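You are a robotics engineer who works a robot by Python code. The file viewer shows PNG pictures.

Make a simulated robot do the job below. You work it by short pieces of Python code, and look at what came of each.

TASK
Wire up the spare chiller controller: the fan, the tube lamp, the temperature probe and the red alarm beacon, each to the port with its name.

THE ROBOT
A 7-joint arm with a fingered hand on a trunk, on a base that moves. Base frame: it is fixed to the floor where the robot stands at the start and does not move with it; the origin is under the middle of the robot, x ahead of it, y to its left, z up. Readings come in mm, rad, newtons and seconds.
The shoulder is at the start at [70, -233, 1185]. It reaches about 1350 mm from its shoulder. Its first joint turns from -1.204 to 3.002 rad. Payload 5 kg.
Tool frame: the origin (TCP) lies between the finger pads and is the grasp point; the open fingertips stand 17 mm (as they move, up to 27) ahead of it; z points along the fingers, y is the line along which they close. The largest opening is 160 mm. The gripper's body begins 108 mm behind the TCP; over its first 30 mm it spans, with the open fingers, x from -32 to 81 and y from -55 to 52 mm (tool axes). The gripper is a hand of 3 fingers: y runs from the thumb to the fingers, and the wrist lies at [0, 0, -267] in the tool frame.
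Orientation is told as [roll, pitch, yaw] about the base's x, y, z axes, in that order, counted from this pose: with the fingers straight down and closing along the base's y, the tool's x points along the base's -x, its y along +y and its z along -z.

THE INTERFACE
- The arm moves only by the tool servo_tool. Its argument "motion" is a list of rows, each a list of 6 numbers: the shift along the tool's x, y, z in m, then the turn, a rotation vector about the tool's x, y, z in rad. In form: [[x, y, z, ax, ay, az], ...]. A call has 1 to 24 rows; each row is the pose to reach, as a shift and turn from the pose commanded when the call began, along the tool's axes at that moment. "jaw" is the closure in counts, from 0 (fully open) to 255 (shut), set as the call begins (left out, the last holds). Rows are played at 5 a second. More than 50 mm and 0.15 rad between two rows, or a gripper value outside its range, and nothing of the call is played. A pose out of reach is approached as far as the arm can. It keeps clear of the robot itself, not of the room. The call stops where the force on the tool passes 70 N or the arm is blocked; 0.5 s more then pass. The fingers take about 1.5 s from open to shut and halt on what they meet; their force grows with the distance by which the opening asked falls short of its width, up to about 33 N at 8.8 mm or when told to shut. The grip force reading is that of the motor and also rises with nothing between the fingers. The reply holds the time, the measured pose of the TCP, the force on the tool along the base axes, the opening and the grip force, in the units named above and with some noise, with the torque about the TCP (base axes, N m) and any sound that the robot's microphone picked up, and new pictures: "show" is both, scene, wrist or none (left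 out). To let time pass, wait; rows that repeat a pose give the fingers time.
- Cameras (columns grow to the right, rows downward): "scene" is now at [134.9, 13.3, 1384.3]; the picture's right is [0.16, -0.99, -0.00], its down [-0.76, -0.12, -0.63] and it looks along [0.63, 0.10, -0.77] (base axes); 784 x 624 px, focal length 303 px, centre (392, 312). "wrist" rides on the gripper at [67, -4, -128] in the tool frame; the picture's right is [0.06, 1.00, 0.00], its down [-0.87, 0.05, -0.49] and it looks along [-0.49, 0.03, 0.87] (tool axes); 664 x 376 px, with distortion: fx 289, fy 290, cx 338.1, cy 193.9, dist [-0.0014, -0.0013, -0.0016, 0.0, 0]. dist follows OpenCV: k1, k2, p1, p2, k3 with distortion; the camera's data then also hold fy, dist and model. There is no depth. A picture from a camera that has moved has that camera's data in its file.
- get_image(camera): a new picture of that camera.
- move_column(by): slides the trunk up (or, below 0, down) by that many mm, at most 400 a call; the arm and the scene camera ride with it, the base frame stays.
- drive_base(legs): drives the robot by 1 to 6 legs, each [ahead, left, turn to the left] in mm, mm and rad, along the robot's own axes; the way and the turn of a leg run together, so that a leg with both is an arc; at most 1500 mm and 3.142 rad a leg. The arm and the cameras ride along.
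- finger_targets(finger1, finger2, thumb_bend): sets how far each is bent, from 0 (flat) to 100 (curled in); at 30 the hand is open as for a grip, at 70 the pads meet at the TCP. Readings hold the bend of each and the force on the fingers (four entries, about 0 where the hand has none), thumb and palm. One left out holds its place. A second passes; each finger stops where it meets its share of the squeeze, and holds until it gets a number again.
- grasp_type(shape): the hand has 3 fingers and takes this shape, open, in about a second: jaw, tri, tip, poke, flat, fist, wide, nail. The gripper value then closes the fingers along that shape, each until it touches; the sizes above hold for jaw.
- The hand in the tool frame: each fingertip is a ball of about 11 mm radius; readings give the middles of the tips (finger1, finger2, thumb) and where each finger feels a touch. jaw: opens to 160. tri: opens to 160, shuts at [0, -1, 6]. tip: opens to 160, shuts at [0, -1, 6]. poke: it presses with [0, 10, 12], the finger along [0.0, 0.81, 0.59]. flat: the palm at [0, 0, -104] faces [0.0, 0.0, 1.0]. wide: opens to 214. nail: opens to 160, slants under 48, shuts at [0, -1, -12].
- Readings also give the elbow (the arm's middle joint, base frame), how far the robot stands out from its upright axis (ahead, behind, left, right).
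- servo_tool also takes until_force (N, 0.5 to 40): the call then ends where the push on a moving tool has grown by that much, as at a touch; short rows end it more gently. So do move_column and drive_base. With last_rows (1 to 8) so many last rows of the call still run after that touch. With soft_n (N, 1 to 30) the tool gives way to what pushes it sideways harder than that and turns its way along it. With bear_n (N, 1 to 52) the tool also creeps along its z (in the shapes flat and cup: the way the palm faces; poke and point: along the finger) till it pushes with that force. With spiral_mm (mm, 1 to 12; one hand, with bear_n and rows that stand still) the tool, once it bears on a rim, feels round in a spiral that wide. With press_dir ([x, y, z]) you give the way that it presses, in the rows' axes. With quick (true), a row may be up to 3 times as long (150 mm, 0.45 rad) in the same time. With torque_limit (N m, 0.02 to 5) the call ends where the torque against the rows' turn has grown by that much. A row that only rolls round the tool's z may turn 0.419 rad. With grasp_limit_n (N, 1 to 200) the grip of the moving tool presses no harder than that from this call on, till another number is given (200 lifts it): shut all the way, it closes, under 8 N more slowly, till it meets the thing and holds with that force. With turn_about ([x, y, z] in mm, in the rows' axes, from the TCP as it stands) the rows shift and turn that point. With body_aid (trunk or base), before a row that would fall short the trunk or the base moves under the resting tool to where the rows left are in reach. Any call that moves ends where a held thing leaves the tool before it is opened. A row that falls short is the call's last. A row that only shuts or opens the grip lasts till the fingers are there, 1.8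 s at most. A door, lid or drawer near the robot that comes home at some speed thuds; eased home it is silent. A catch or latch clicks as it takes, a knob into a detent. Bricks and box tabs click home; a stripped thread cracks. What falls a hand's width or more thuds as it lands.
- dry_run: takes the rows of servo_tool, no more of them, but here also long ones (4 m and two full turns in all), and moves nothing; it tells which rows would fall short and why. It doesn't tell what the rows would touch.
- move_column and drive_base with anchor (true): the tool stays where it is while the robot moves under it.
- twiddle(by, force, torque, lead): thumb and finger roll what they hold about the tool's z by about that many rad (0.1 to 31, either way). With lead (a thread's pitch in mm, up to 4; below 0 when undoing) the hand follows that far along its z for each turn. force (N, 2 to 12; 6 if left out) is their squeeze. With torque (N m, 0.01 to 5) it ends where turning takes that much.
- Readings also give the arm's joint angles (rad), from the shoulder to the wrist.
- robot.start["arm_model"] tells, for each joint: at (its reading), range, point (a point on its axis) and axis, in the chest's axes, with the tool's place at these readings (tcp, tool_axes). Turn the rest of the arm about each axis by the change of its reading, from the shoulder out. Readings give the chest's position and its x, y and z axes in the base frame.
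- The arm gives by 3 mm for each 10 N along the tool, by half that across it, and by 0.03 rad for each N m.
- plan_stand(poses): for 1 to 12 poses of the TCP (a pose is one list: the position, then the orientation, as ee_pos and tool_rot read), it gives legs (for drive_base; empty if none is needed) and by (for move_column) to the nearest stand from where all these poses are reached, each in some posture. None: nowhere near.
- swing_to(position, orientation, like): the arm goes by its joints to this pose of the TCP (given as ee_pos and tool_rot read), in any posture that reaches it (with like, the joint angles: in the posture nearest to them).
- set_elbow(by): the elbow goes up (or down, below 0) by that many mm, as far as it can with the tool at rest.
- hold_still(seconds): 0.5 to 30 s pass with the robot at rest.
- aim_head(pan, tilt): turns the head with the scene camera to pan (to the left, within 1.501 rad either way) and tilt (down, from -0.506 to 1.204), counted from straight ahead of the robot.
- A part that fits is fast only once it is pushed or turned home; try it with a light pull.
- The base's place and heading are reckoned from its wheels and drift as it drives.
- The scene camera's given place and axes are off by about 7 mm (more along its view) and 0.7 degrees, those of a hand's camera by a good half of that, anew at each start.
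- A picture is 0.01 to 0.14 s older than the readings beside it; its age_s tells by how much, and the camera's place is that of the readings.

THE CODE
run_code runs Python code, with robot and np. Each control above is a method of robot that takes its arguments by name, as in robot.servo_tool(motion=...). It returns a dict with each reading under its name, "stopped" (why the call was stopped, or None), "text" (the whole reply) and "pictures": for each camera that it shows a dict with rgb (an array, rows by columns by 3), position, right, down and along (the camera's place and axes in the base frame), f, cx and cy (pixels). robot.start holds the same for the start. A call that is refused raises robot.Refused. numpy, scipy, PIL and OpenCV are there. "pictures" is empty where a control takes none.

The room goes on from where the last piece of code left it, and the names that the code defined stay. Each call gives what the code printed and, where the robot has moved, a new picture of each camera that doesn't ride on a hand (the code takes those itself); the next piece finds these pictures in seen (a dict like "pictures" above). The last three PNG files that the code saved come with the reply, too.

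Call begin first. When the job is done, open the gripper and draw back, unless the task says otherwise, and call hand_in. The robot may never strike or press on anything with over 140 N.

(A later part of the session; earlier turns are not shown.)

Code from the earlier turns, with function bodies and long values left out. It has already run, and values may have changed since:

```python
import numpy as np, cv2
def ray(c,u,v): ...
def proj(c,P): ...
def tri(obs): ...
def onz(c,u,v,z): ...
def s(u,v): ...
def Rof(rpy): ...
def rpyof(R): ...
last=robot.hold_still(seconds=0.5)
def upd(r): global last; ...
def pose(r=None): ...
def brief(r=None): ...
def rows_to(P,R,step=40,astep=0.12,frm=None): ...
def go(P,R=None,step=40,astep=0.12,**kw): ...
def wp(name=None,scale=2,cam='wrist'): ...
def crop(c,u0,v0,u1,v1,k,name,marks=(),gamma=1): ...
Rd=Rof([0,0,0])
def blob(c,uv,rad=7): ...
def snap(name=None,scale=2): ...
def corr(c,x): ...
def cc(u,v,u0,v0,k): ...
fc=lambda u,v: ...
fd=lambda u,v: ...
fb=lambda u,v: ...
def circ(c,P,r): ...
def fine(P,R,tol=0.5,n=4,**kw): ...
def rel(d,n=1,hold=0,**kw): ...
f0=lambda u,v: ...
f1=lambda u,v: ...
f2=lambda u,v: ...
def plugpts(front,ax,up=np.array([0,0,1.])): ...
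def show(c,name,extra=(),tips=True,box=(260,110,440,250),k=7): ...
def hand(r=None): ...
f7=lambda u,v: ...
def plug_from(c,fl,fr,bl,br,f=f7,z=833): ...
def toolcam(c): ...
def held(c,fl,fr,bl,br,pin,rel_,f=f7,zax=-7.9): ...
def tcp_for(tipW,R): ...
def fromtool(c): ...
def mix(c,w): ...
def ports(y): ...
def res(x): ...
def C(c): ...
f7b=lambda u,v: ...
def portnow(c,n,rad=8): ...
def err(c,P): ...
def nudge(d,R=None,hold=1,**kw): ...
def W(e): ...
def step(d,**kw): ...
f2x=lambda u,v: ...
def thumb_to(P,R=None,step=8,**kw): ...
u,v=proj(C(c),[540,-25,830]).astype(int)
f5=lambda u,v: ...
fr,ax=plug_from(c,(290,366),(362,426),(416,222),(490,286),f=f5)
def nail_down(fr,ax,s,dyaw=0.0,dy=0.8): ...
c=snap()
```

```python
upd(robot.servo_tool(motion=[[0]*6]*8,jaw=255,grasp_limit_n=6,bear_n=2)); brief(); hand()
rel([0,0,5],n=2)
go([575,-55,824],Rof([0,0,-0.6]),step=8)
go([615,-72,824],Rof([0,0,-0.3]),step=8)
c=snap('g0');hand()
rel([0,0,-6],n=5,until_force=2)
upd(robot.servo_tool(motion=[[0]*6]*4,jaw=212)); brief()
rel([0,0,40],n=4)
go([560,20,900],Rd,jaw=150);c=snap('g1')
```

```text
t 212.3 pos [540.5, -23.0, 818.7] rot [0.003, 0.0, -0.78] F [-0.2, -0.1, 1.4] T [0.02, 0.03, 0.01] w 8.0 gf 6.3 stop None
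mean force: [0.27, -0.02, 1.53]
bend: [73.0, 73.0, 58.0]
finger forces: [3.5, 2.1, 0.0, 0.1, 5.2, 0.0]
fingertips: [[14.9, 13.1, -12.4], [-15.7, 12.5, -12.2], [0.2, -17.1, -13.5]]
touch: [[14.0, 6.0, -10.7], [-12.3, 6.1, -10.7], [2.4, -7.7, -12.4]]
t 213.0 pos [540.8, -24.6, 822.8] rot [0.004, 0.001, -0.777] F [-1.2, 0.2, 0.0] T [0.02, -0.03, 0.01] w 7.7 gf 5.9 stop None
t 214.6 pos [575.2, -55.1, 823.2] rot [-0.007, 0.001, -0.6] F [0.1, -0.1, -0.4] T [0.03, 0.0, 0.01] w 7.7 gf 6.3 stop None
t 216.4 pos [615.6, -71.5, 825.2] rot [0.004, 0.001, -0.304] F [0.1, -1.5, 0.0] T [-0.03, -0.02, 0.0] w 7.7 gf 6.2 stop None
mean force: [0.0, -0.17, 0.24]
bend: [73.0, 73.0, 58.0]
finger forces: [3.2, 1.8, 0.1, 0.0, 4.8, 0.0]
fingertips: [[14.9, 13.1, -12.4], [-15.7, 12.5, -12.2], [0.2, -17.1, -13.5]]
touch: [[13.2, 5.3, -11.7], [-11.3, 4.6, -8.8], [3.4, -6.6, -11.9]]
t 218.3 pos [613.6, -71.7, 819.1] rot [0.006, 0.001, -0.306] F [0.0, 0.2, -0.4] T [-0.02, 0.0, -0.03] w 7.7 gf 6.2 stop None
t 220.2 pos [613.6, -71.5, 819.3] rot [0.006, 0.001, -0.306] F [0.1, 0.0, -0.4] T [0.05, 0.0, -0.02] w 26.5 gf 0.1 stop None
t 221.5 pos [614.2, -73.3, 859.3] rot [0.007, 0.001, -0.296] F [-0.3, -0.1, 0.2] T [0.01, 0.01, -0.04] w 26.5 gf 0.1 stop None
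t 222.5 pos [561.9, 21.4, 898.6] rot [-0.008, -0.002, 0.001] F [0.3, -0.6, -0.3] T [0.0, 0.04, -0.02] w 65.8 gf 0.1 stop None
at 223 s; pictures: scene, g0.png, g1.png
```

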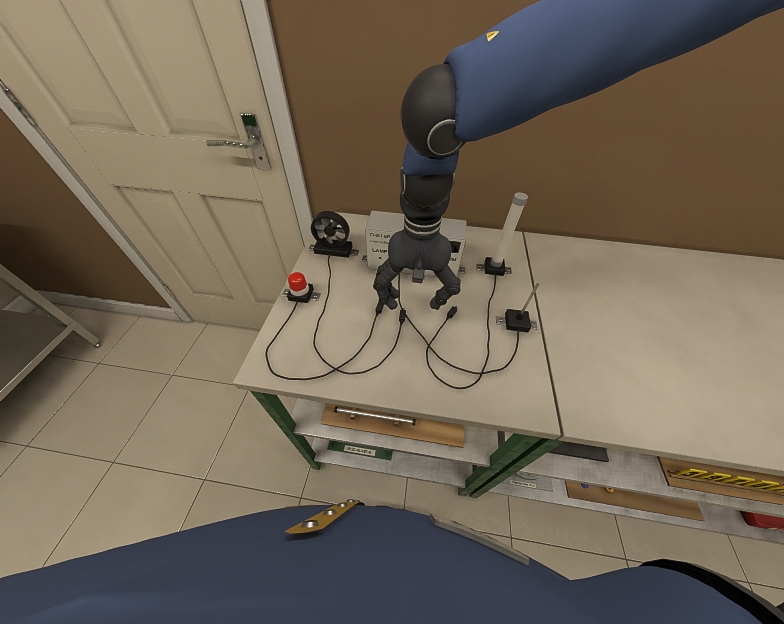

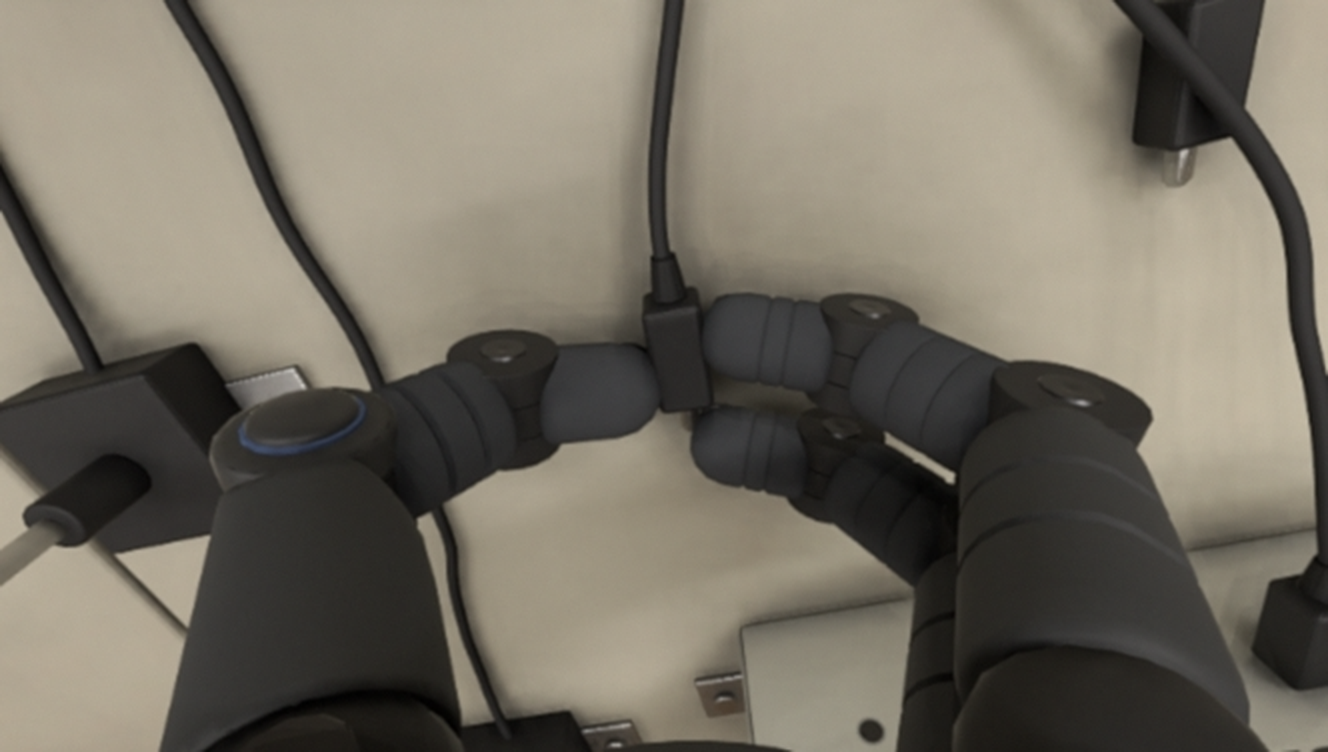

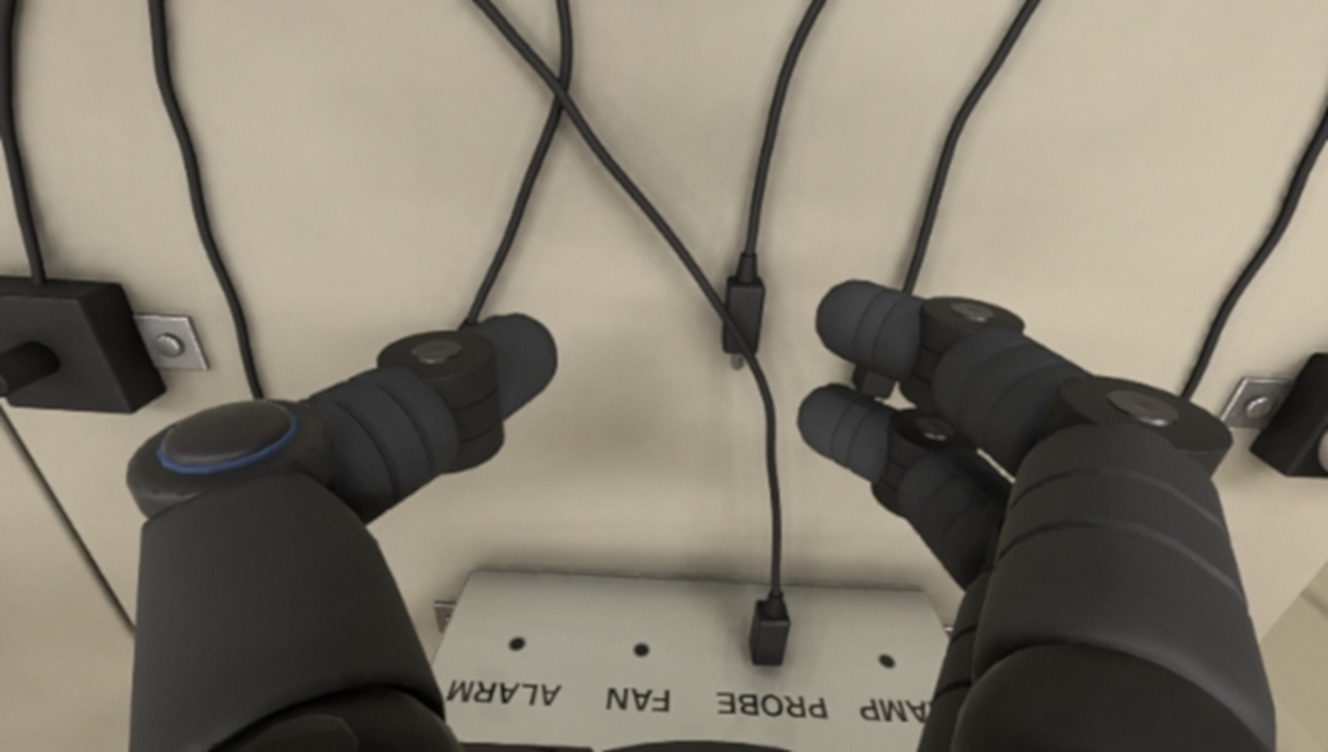

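```python
upd(robot.grasp_type(shape='jaw')); upd(robot.servo_tool(motion=[[0]*6]*7,jaw=195))
go([615,85,885],Rd);c=snap()
crop(c,240,40,440,200,6,'c1',gamma=.55)
```

```text
t 228.5 pos [613.8, 85.4, 885.6] rot [0.002, 0.003, -0.001] F [-1.2, 0.4, 0.4] T [-0.01, 0.02, 0.03] w 38.4 gf 0.0 stop None
at 229 s; pictures: scene, c1.png
```

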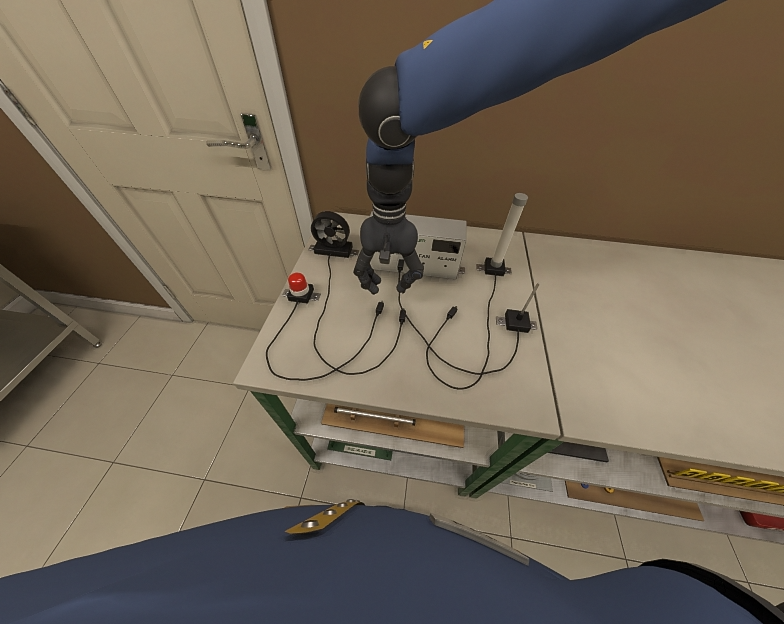

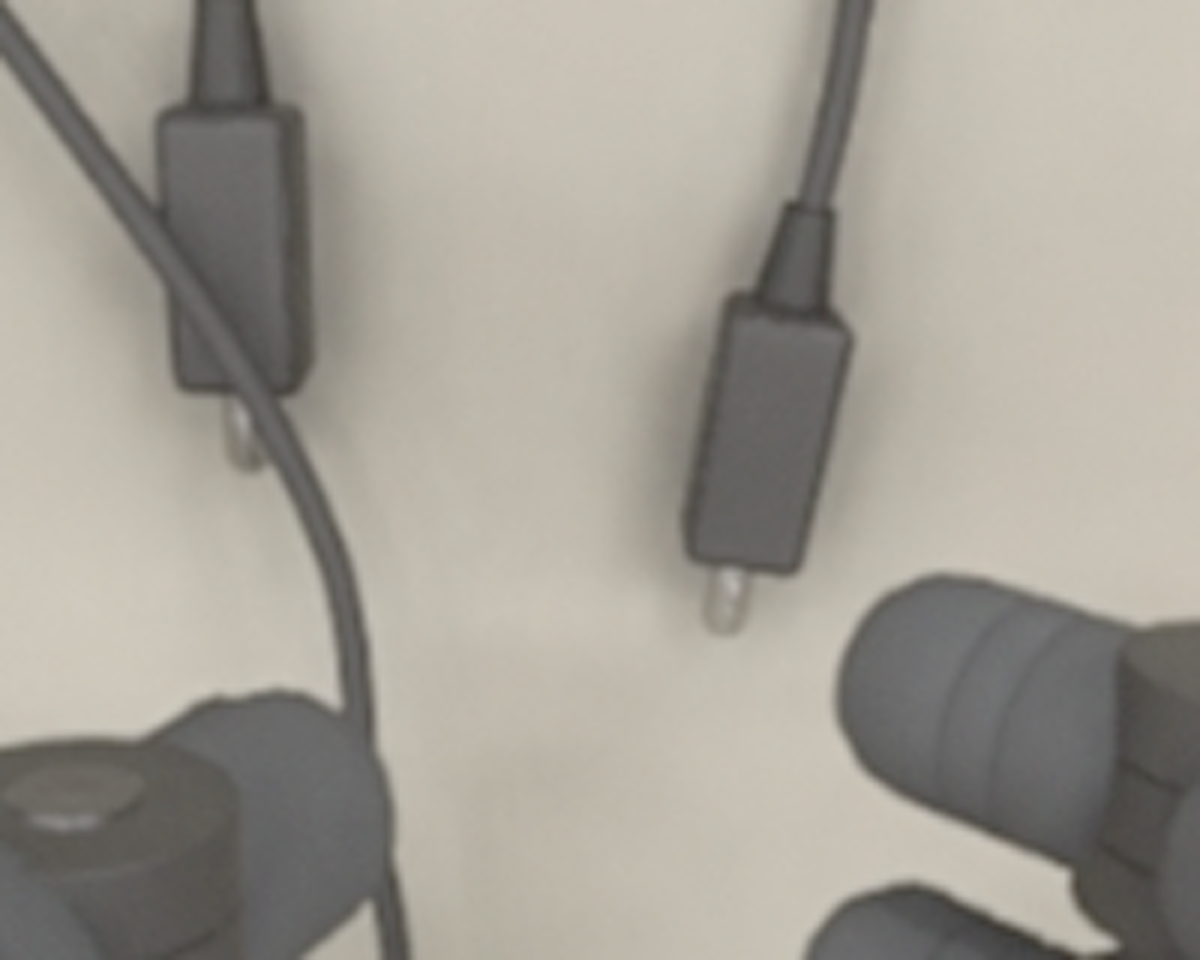

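```python
f6=lambda u,v:cc(u,v,240,40,6)
P1=plug_from(c,(689,566),(801,578),(732,312),(854,328),f=f6)
P2=plug_from(c,(176,392),(297,394),(157,115),(283,115),f=f6)
fr,ax=P1
R=Rof([0,0,np.arctan2(ax[1],ax[0])]); g=fr-15*ax+R@np.array([0,0.8,0])
go([g[0],g[1],858],R,jaw=212)
p,_=pose(); nudge(np.r_[(g[:2]-p[:2])*0.6,0],R)
rel([0,0,-21],n=14,until_force=2.5); hand()
c=snap();show(c,'c0',tips=False)
rel([0,0,0.7])
upd(robot.servo_tool(motion=[[0]*6]*6,jaw=255,grasp_limit_n=4)); brief(); hand()
c=snap();show(c,'c1',tips=False)
```

```text
front [604.68 100.55 826.5 ] yaw -5.000450258345396 L 26.72671472161891 W 12.459472280841455
front [588.58  45.79 826.5 ] yaw 0.7715786789223017 L 26.229333095559944 W 12.572540622770301
t 229.6 pos [590.6, 101.1, 857.9] rot [-0.006, -0.003, -0.095] F [0.2, 0.1, 0.3] T [0.01, -0.02, 0.0] w 30.7 gf 1.9 stop None
t 233.6 pos [590.1, 104.0, 839.7] rot [0.004, -0.001, -0.084] F [0.3, 0.1, 1.0] T [-0.03, -0.01, 0.0] w 26.9 gf 0.1 stop stopped in row 14: the force on the tool changed by as much as was asked; the commanded pose now lies on the row's line, as far along as the tool got
bend: [63.0, 63.0, 63.0]
finger forces: [0.5, 0.0, 0.1, 0.0, 0.7, 0.0]
fingertips: [[14.7, 24.2, 7.2], [-15.5, 23.6, 6.2], [0.2, -25.1, 4.5]]
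touch: [[15.1, 22.1, 18.8], -, [-1.1, -27.8, 18.8]]
t 234.6 pos [591.5, 104.6, 840.2] rot [0.004, -0.001, -0.084] F [-0.4, -0.9, 0.4] T [-0.02, -0.02, -0.02] w 28.3 gf 0.1 stop None
t 236.6 pos [591.6, 104.6, 840.1] rot [0.004, -0.001, -0.084] F [0.2, 0.2, 0.0] T [0.03, 0.02, 0.04] w 11.8 gf 4.4 stop None
mean force: [0.08, 0.03, 0.27]
bend: [68.0, 67.0, 67.0]
finger forces: [2.2, 1.2, 0.0, 0.1, 3.5, 0.0]
fingertips: [[15.4, 14.1, 5.7], [-15.0, 16.6, 5.4], [0.7, -16.9, 4.7]]
touch: [[13.9, 4.6, 6.3], [-13.4, 8.2, 5.9], [1.4, -7.9, 4.9]]
at 237 s; pictures: scene, c0.png, c1.png
```

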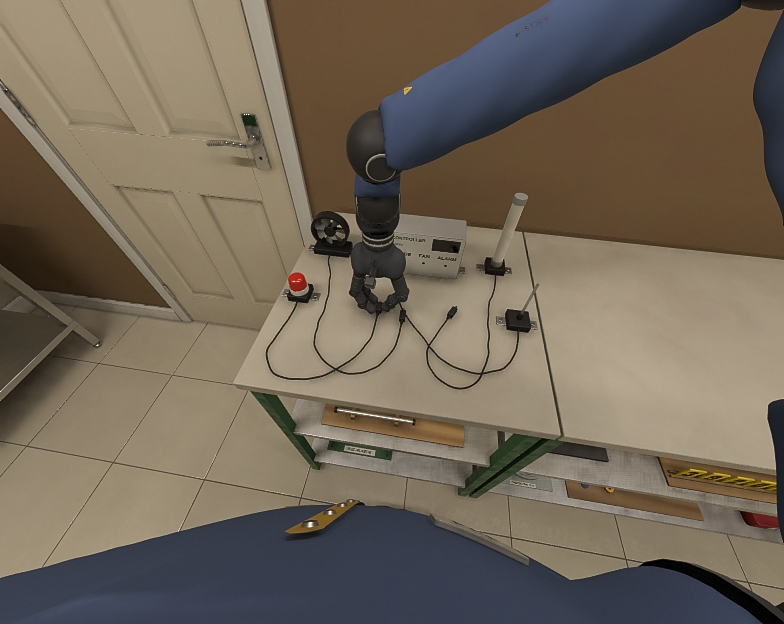

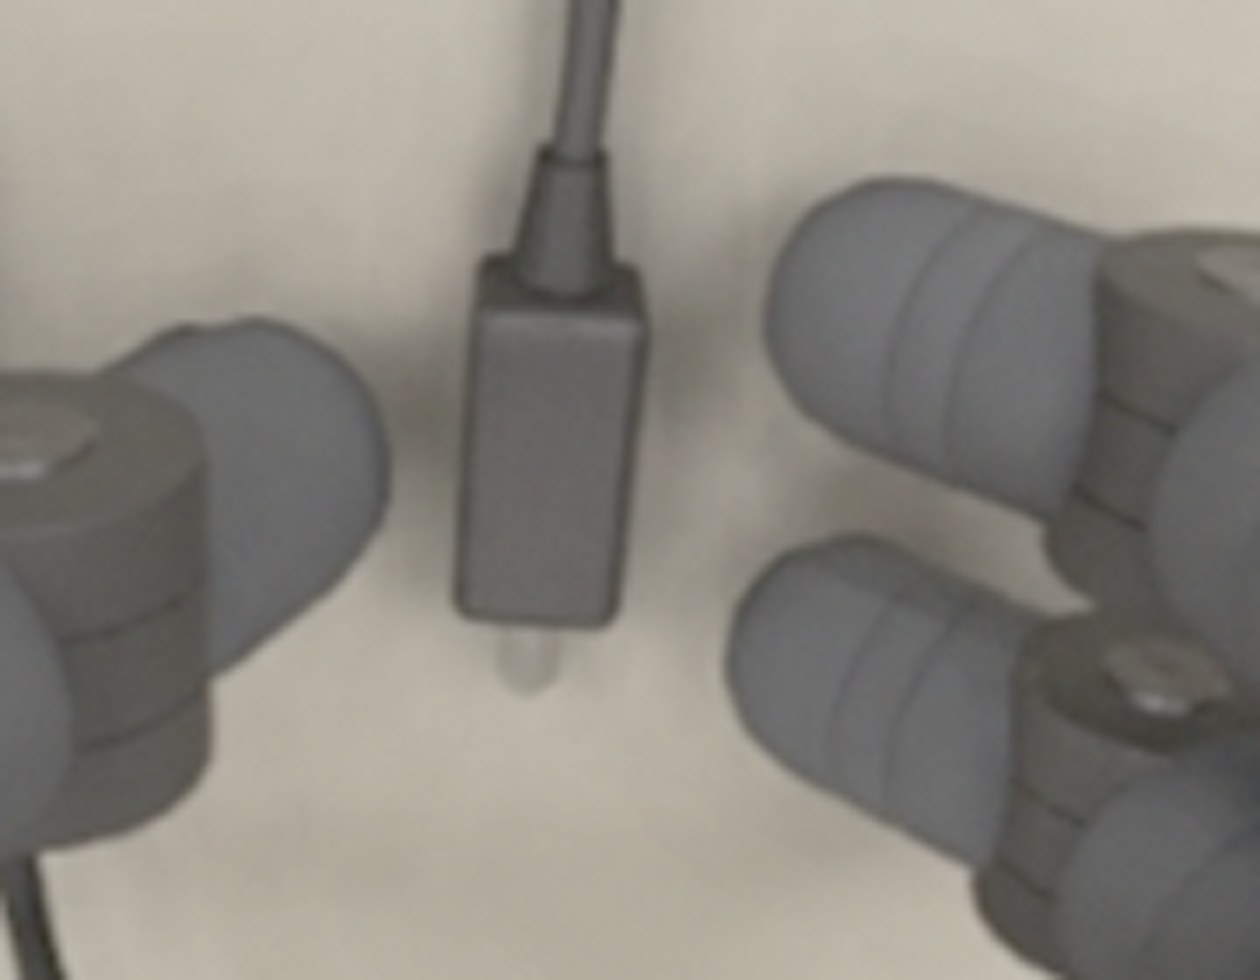

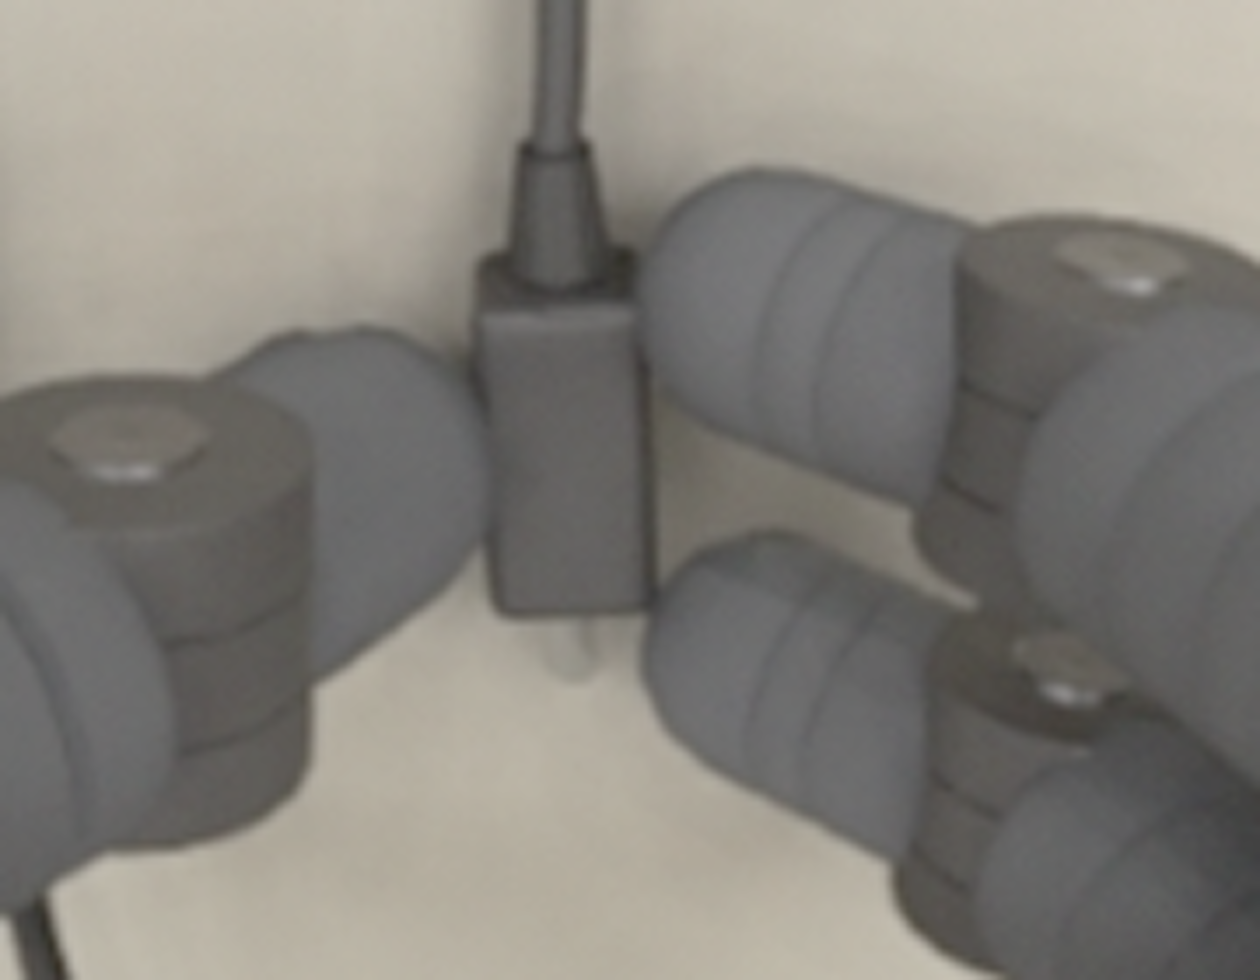

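```python
rel([0,0,2.5])
go([615,182,842.5],Rof([0,0,0.0]),step=8)
rel([0,0,-3],n=3,until_force=2)
upd(robot.servo_tool(motion=[[0]*6]*4,jaw=208)); brief()
rel([0,0,50],n=4)
go([570,110,895],Rof([0.2,0,0]))
upd(robot.servo_tool(motion=[[0]*6]*6,jaw=60)); hand()
th=np.array(last['fingertips'][2]); Rp=Rof([0.2,0,0])
thumb_to([566,46,858],step=15)
c=snap('g0');hand()
```

```text
t 237.8 pos [591.7, 104.0, 840.7] rot [0.004, -0.001, -0.084] F [0.4, -0.2, 0.0] T [0.01, 0.06, -0.02] w 11.8 gf 4.0 stop None
t 240.3 pos [613.9, 182.9, 842.7] rot [0.002, 0.002, 0.003] F [0.6, 0.4, -0.9] T [0.02, 0.02, 0.0] w 10.3 gf 3.8 stop None
t 241.1 pos [612.8, 181.9, 842.5] rot [0.002, 0.0, 0.003] F [-0.3, -0.4, 0.0] T [0.02, 0.0, -0.01] w 10.3 gf 3.9 stop None
t 242.9 pos [612.8, 181.9, 842.6] rot [0.002, 0.0, 0.003] F [-0.9, 0.3, 0.0] T [0.01, 0.01, -0.01] w 29.7 gf 0.0 stop None
t 244.1 pos [612.7, 181.8, 890.3] rot [0.004, 0.0, 0.003] F [0.1, -0.5, 0.1] T [0.01, 0.03, -0.02] w 29.7 gf 0.0 stop None
t 245.1 pos [570.2, 110.1, 897.6] rot [0.196, -0.002, 0.002] F [-0.1, -0.1, -0.8] T [-0.01, -0.03, 0.0] w 29.7 gf 0.0 stop None
mean force: [-0.1, 0.06, -0.03]
bend: [40.0, 40.0, 40.0]
finger forces: [0.0, 0.1, 0.0, 0.0, 0.0, 0.0]
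fingertips: [[14.7, 70.6, 7.2], [-15.8, 70.9, 6.9], [-0.1, -72.9, 5.4]]
t 248.3 pos [566.4, 115.4, 876.7] rot [0.195, 0.004, 0.0] F [-0.8, -0.5, -0.2] T [-0.01, 0.01, -0.02] w 119.7 gf 0.1 stop None
  thumb at [566.42  44.93 857.28]
mean force: [-0.03, -0.14, -0.05]
bend: [40.0, 40.0, 40.0]
finger forces: [0.1, 0.1, 0.0, 0.1, 0.0, 0.1]
fingertips: [[14.7, 70.6, 7.2], [-14.8, 71.0, 6.9], [-0.1, -72.9, 5.4]]
at 249 s; pictures: scene, g0.png
```

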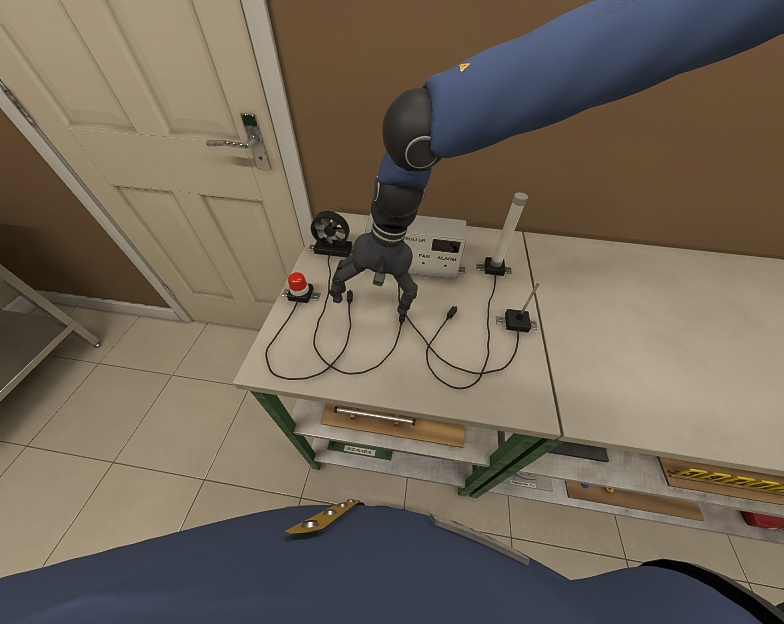

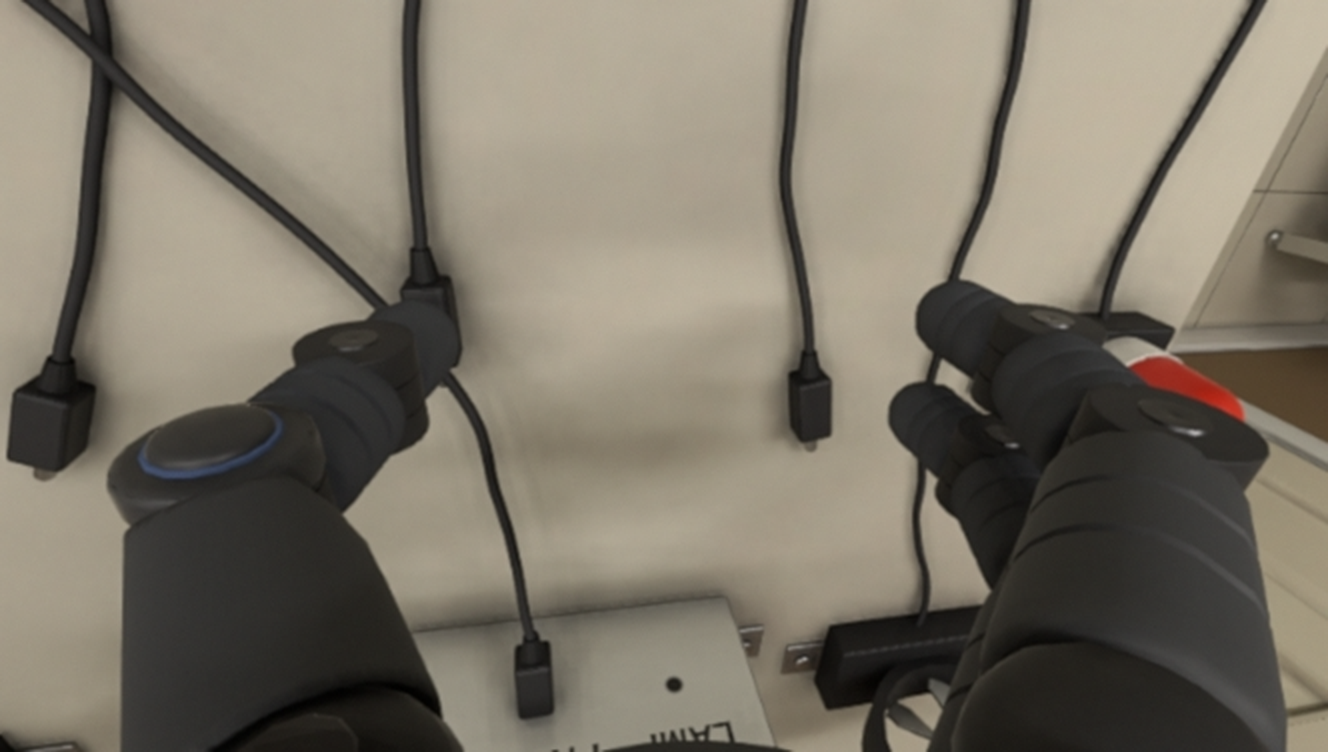

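```python
nudge([0,3.5,0])
rel([0,0,-16],n=14,until_force=2.5); hand()
p,Rc=pose();print(p+Rc@th, [p+Rc@np.array(t) for t in last['touch'] if t is not None and not isinstance(t,str)] if 'touch' in last else None)
c=snap('g0')
```

```text
t 252.3 pos [567.9, 120.5, 866.4] rot [0.194, 0.003, 0.0] F [1.8, -0.8, 1.2] T [-0.1, -0.02, 0.01] w 119.7 gf 0.1 stop stopped in row 12: the force on the tool changed by as much as was asked; the commanded pose now lies on the row's line, as far along as the tool got
bend: [40.0, 40.0, 40.0]
finger forces: [0.0, 0.1, 0.0, 0.0, 1.0, 0.0]
fingertips: [[14.7, 70.6, 7.2], [-14.8, 71.0, 6.9], [-0.1, -72.9, 5.4]]
touch: [-, -, [-4.3, -82.2, 15.7]]
[567.94  50.01 847.05] [array([572.11,  42.87, 835.13])]
at 253 s; pictures: scene, g0.png
```

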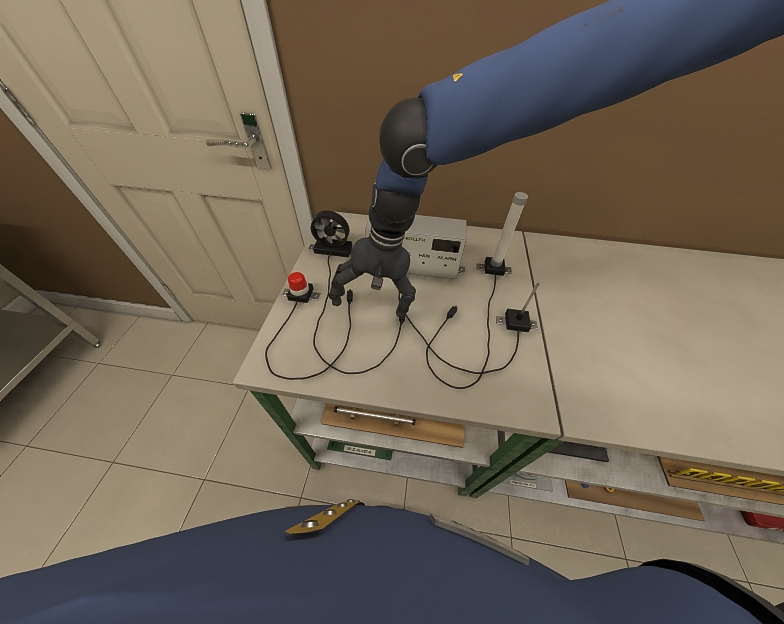

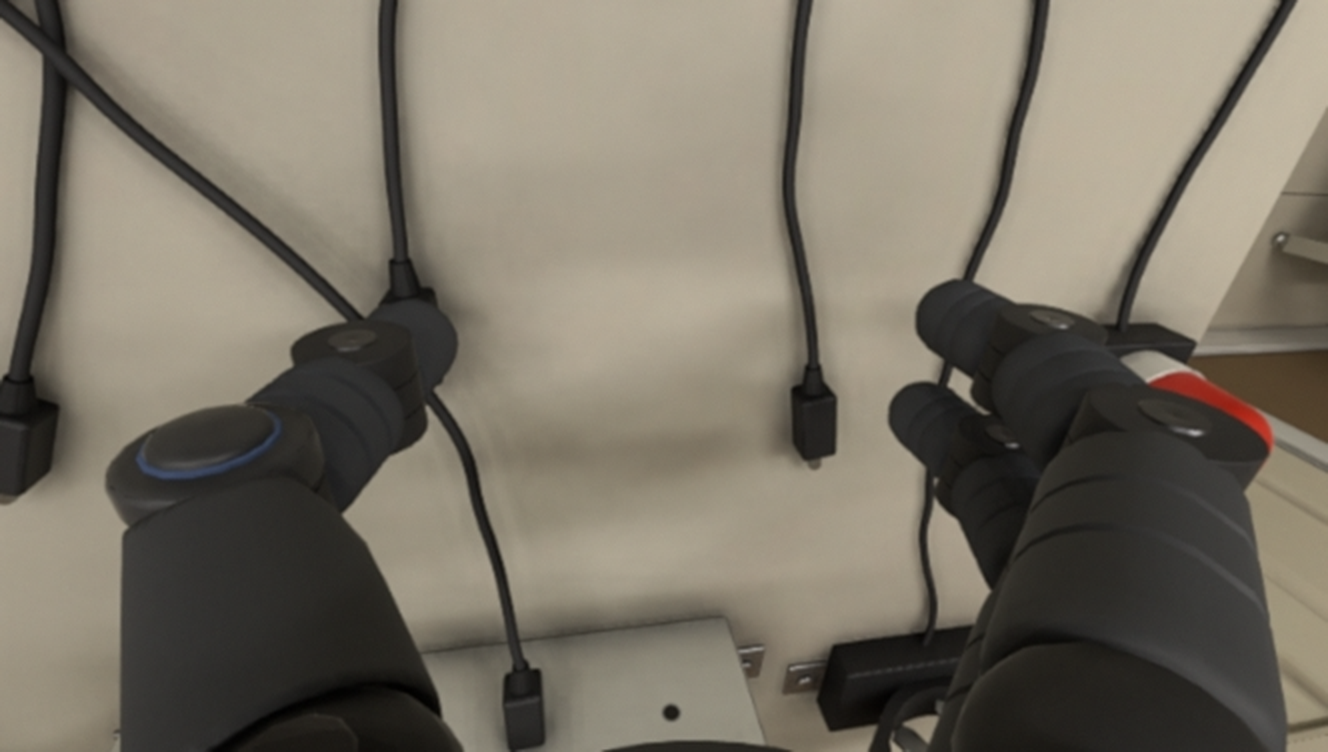

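```python
def drag(d,n,F=3):
    p,Rc=pose();v=Rc.T@np.array(d,float)/1000
    rows=[[0]*6]+[list(v*k/n)+[0,0,0] for k in range(1,n+1)]
    upd(robot.servo_tool(motion=rows,bear_n=F,press_dir=list(Rc.T@np.array([0,0,-1.]))));brief();hand()
drag([-20,3,0],8)
c=snap('g0')
```

```text
t 255.0 pos [547.0, 122.5, 865.0] rot [0.196, 0.003, 0.0] F [-0.5, 0.0, 0.4] T [0.01, -0.03, 0.0] w 122.1 gf 0.0 stop None
bend: [40.0, 40.0, 39.0]
finger forces: [0.0, 0.0, 0.0, 0.0, 0.0, 0.1]
fingertips: [[14.7, 70.6, 7.2], [-14.8, 71.0, 6.9], [-0.1, -72.9, 5.4]]
at 255 s; pictures: scene, g0.png
```

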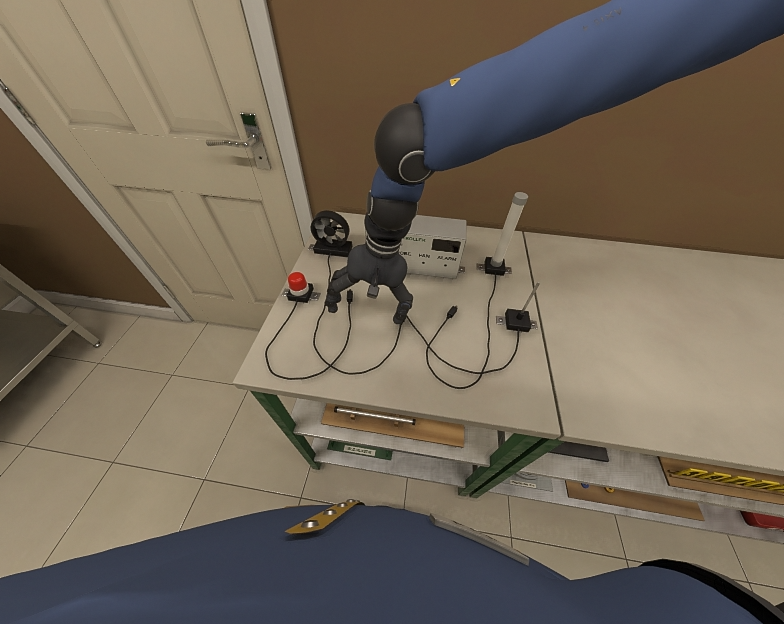

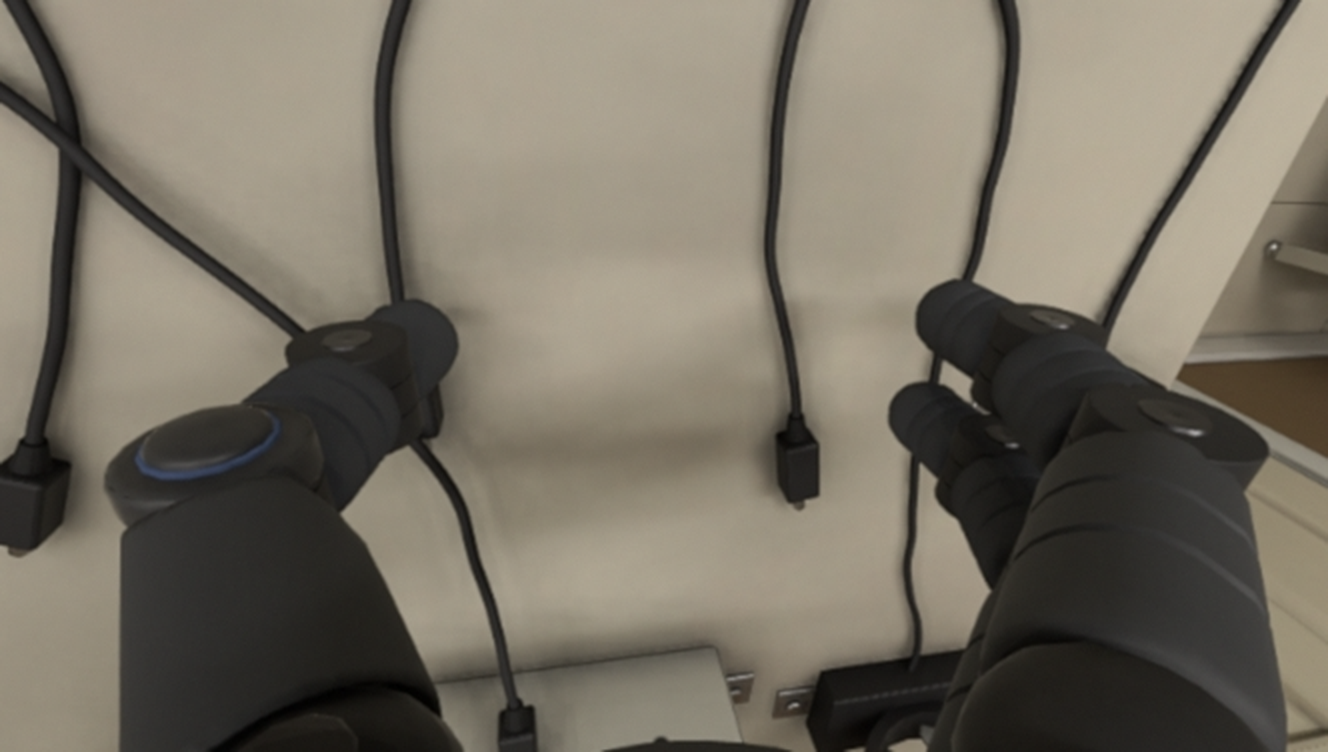

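```python
rel([0,0,12],n=2)
thumb_to([530,30,856],step=10)
thumb_to([530,30,835],step=3,until_force=3);hand()
c=snap('g0')
thumb_to([568,29,835],step=4)
c=snap('g1');hand()
```

```text
t 256.3 pos [547.9, 123.1, 877.1] rot [0.197, 0.004, -0.002] F [0.6, -0.2, 0.4] T [0.0, 0.02, 0.0] w 122.1 gf 0.1 stop None
t 257.3 pos [528.5, 100.1, 876.6] rot [0.201, -0.005, -0.001] F [-0.1, -0.7, 0.2] T [0.0, 0.01, 0.01] w 122.1 gf 0.1 stop None
  thumb at [528.63  29.75 856.76]
t 259.4 pos [530.0, 99.0, 853.7] rot [0.2, -0.003, -0.001] F [0.0, 0.6, -0.3] T [-0.01, -0.02, 0.01] w 122.1 gf 0.0 stop None
  thumb at [530.09  28.63 833.93]
bend: [40.0, 40.0, 39.0]
finger forces: [0.1, 0.1, 0.1, 0.0, 0.1, 0.1]
fingertips: [[14.7, 70.6, 7.2], [-14.8, 71.0, 6.9], [-0.1, -72.9, 5.4]]
t 262.3 pos [568.4, 100.4, 853.9] rot [0.2, 0.005, 0.005] F [0.3, 0.3, -0.1] T [0.0, -0.02, -0.02] w 122.1 gf 0.0 stop None
  thumb at [568.75  30.03 834.12]
mean force: [-0.43, -0.08, 0.54]
bend: [40.0, 40.0, 39.0]
finger forces: [0.0, 0.1, 0.0, 0.1, 0.1, 0.0]
fingertips: [[14.7, 70.6, 7.2], [-14.8, 71.0, 6.9], [-0.1, -72.9, 5.4]]
at 263 s; pictures: scene, g0.png, g1.png
```

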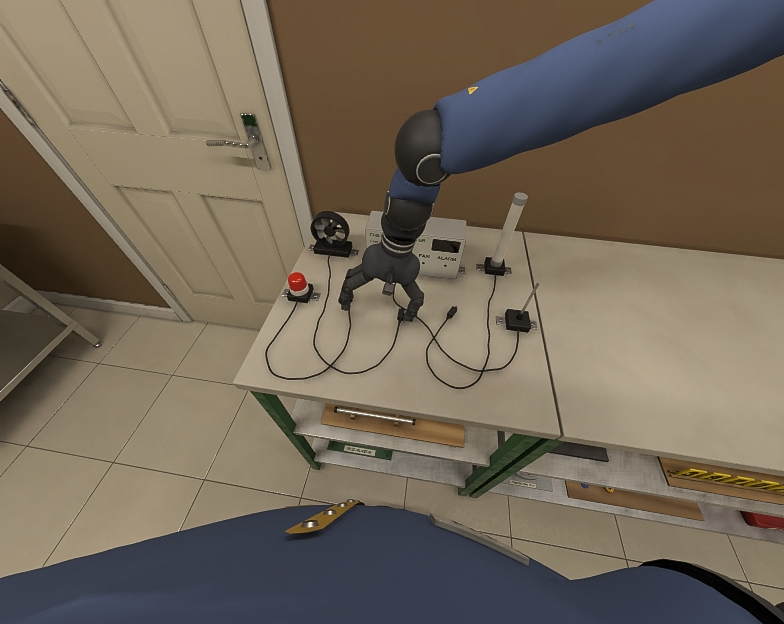

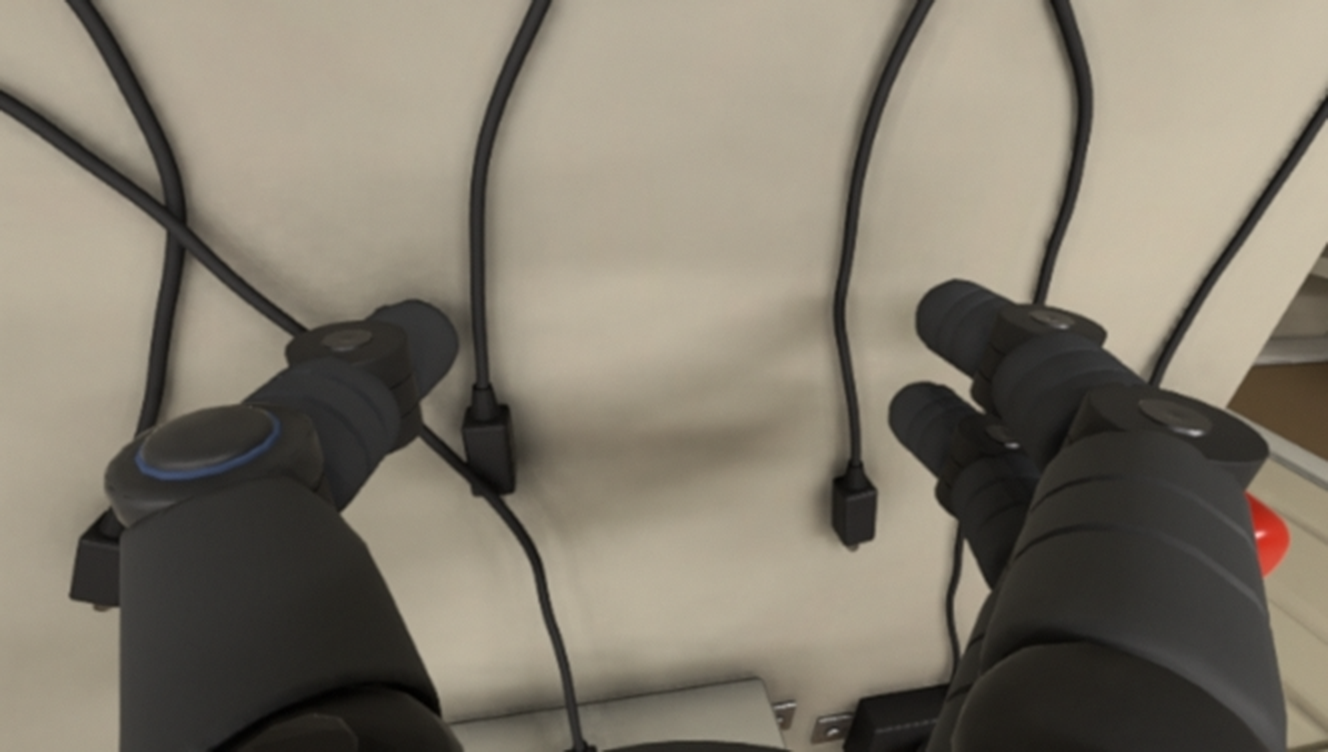

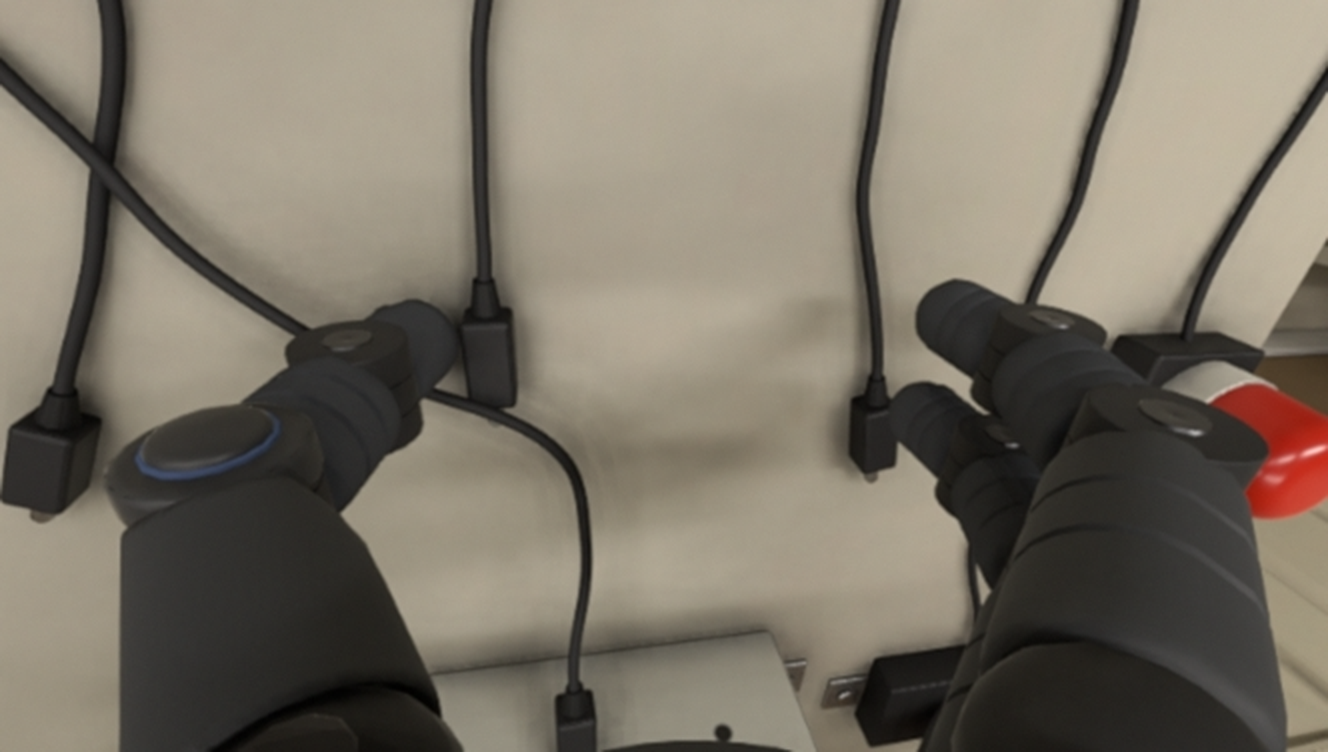

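```python
thumb_to([560,55,834.5],step=4)
c=snap('g0')
thumb_to([550,80,834.5],step=4)
c=snap('g1');hand()
```

```text
t 264.7 pos [559.7, 125.0, 855.3] rot [0.2, 0.002, 0.001] F [0.6, -0.9, -0.6] T [0.0, 0.03, -0.01] w 122.2 gf 0.0 stop None
  thumb at [559.83  54.63 835.52]
t 267.1 pos [550.9, 151.3, 854.0] rot [0.2, 0.002, 0.001] F [-0.2, -0.1, 0.0] T [-0.03, -0.01, 0.01] w 122.2 gf 0.0 stop None
  thumb at [551.03  80.93 834.22]
mean force: [-0.4, -0.07, 0.16]
bend: [40.0, 40.0, 39.0]
finger forces: [0.0, 0.0, 0.1, 0.1, 0.1, 0.1]
fingertips: [[14.7, 70.6, 7.2], [-14.8, 71.0, 6.9], [-0.1, -72.9, 5.4]]
at 268 s; pictures: scene, g0.png, g1.png
```

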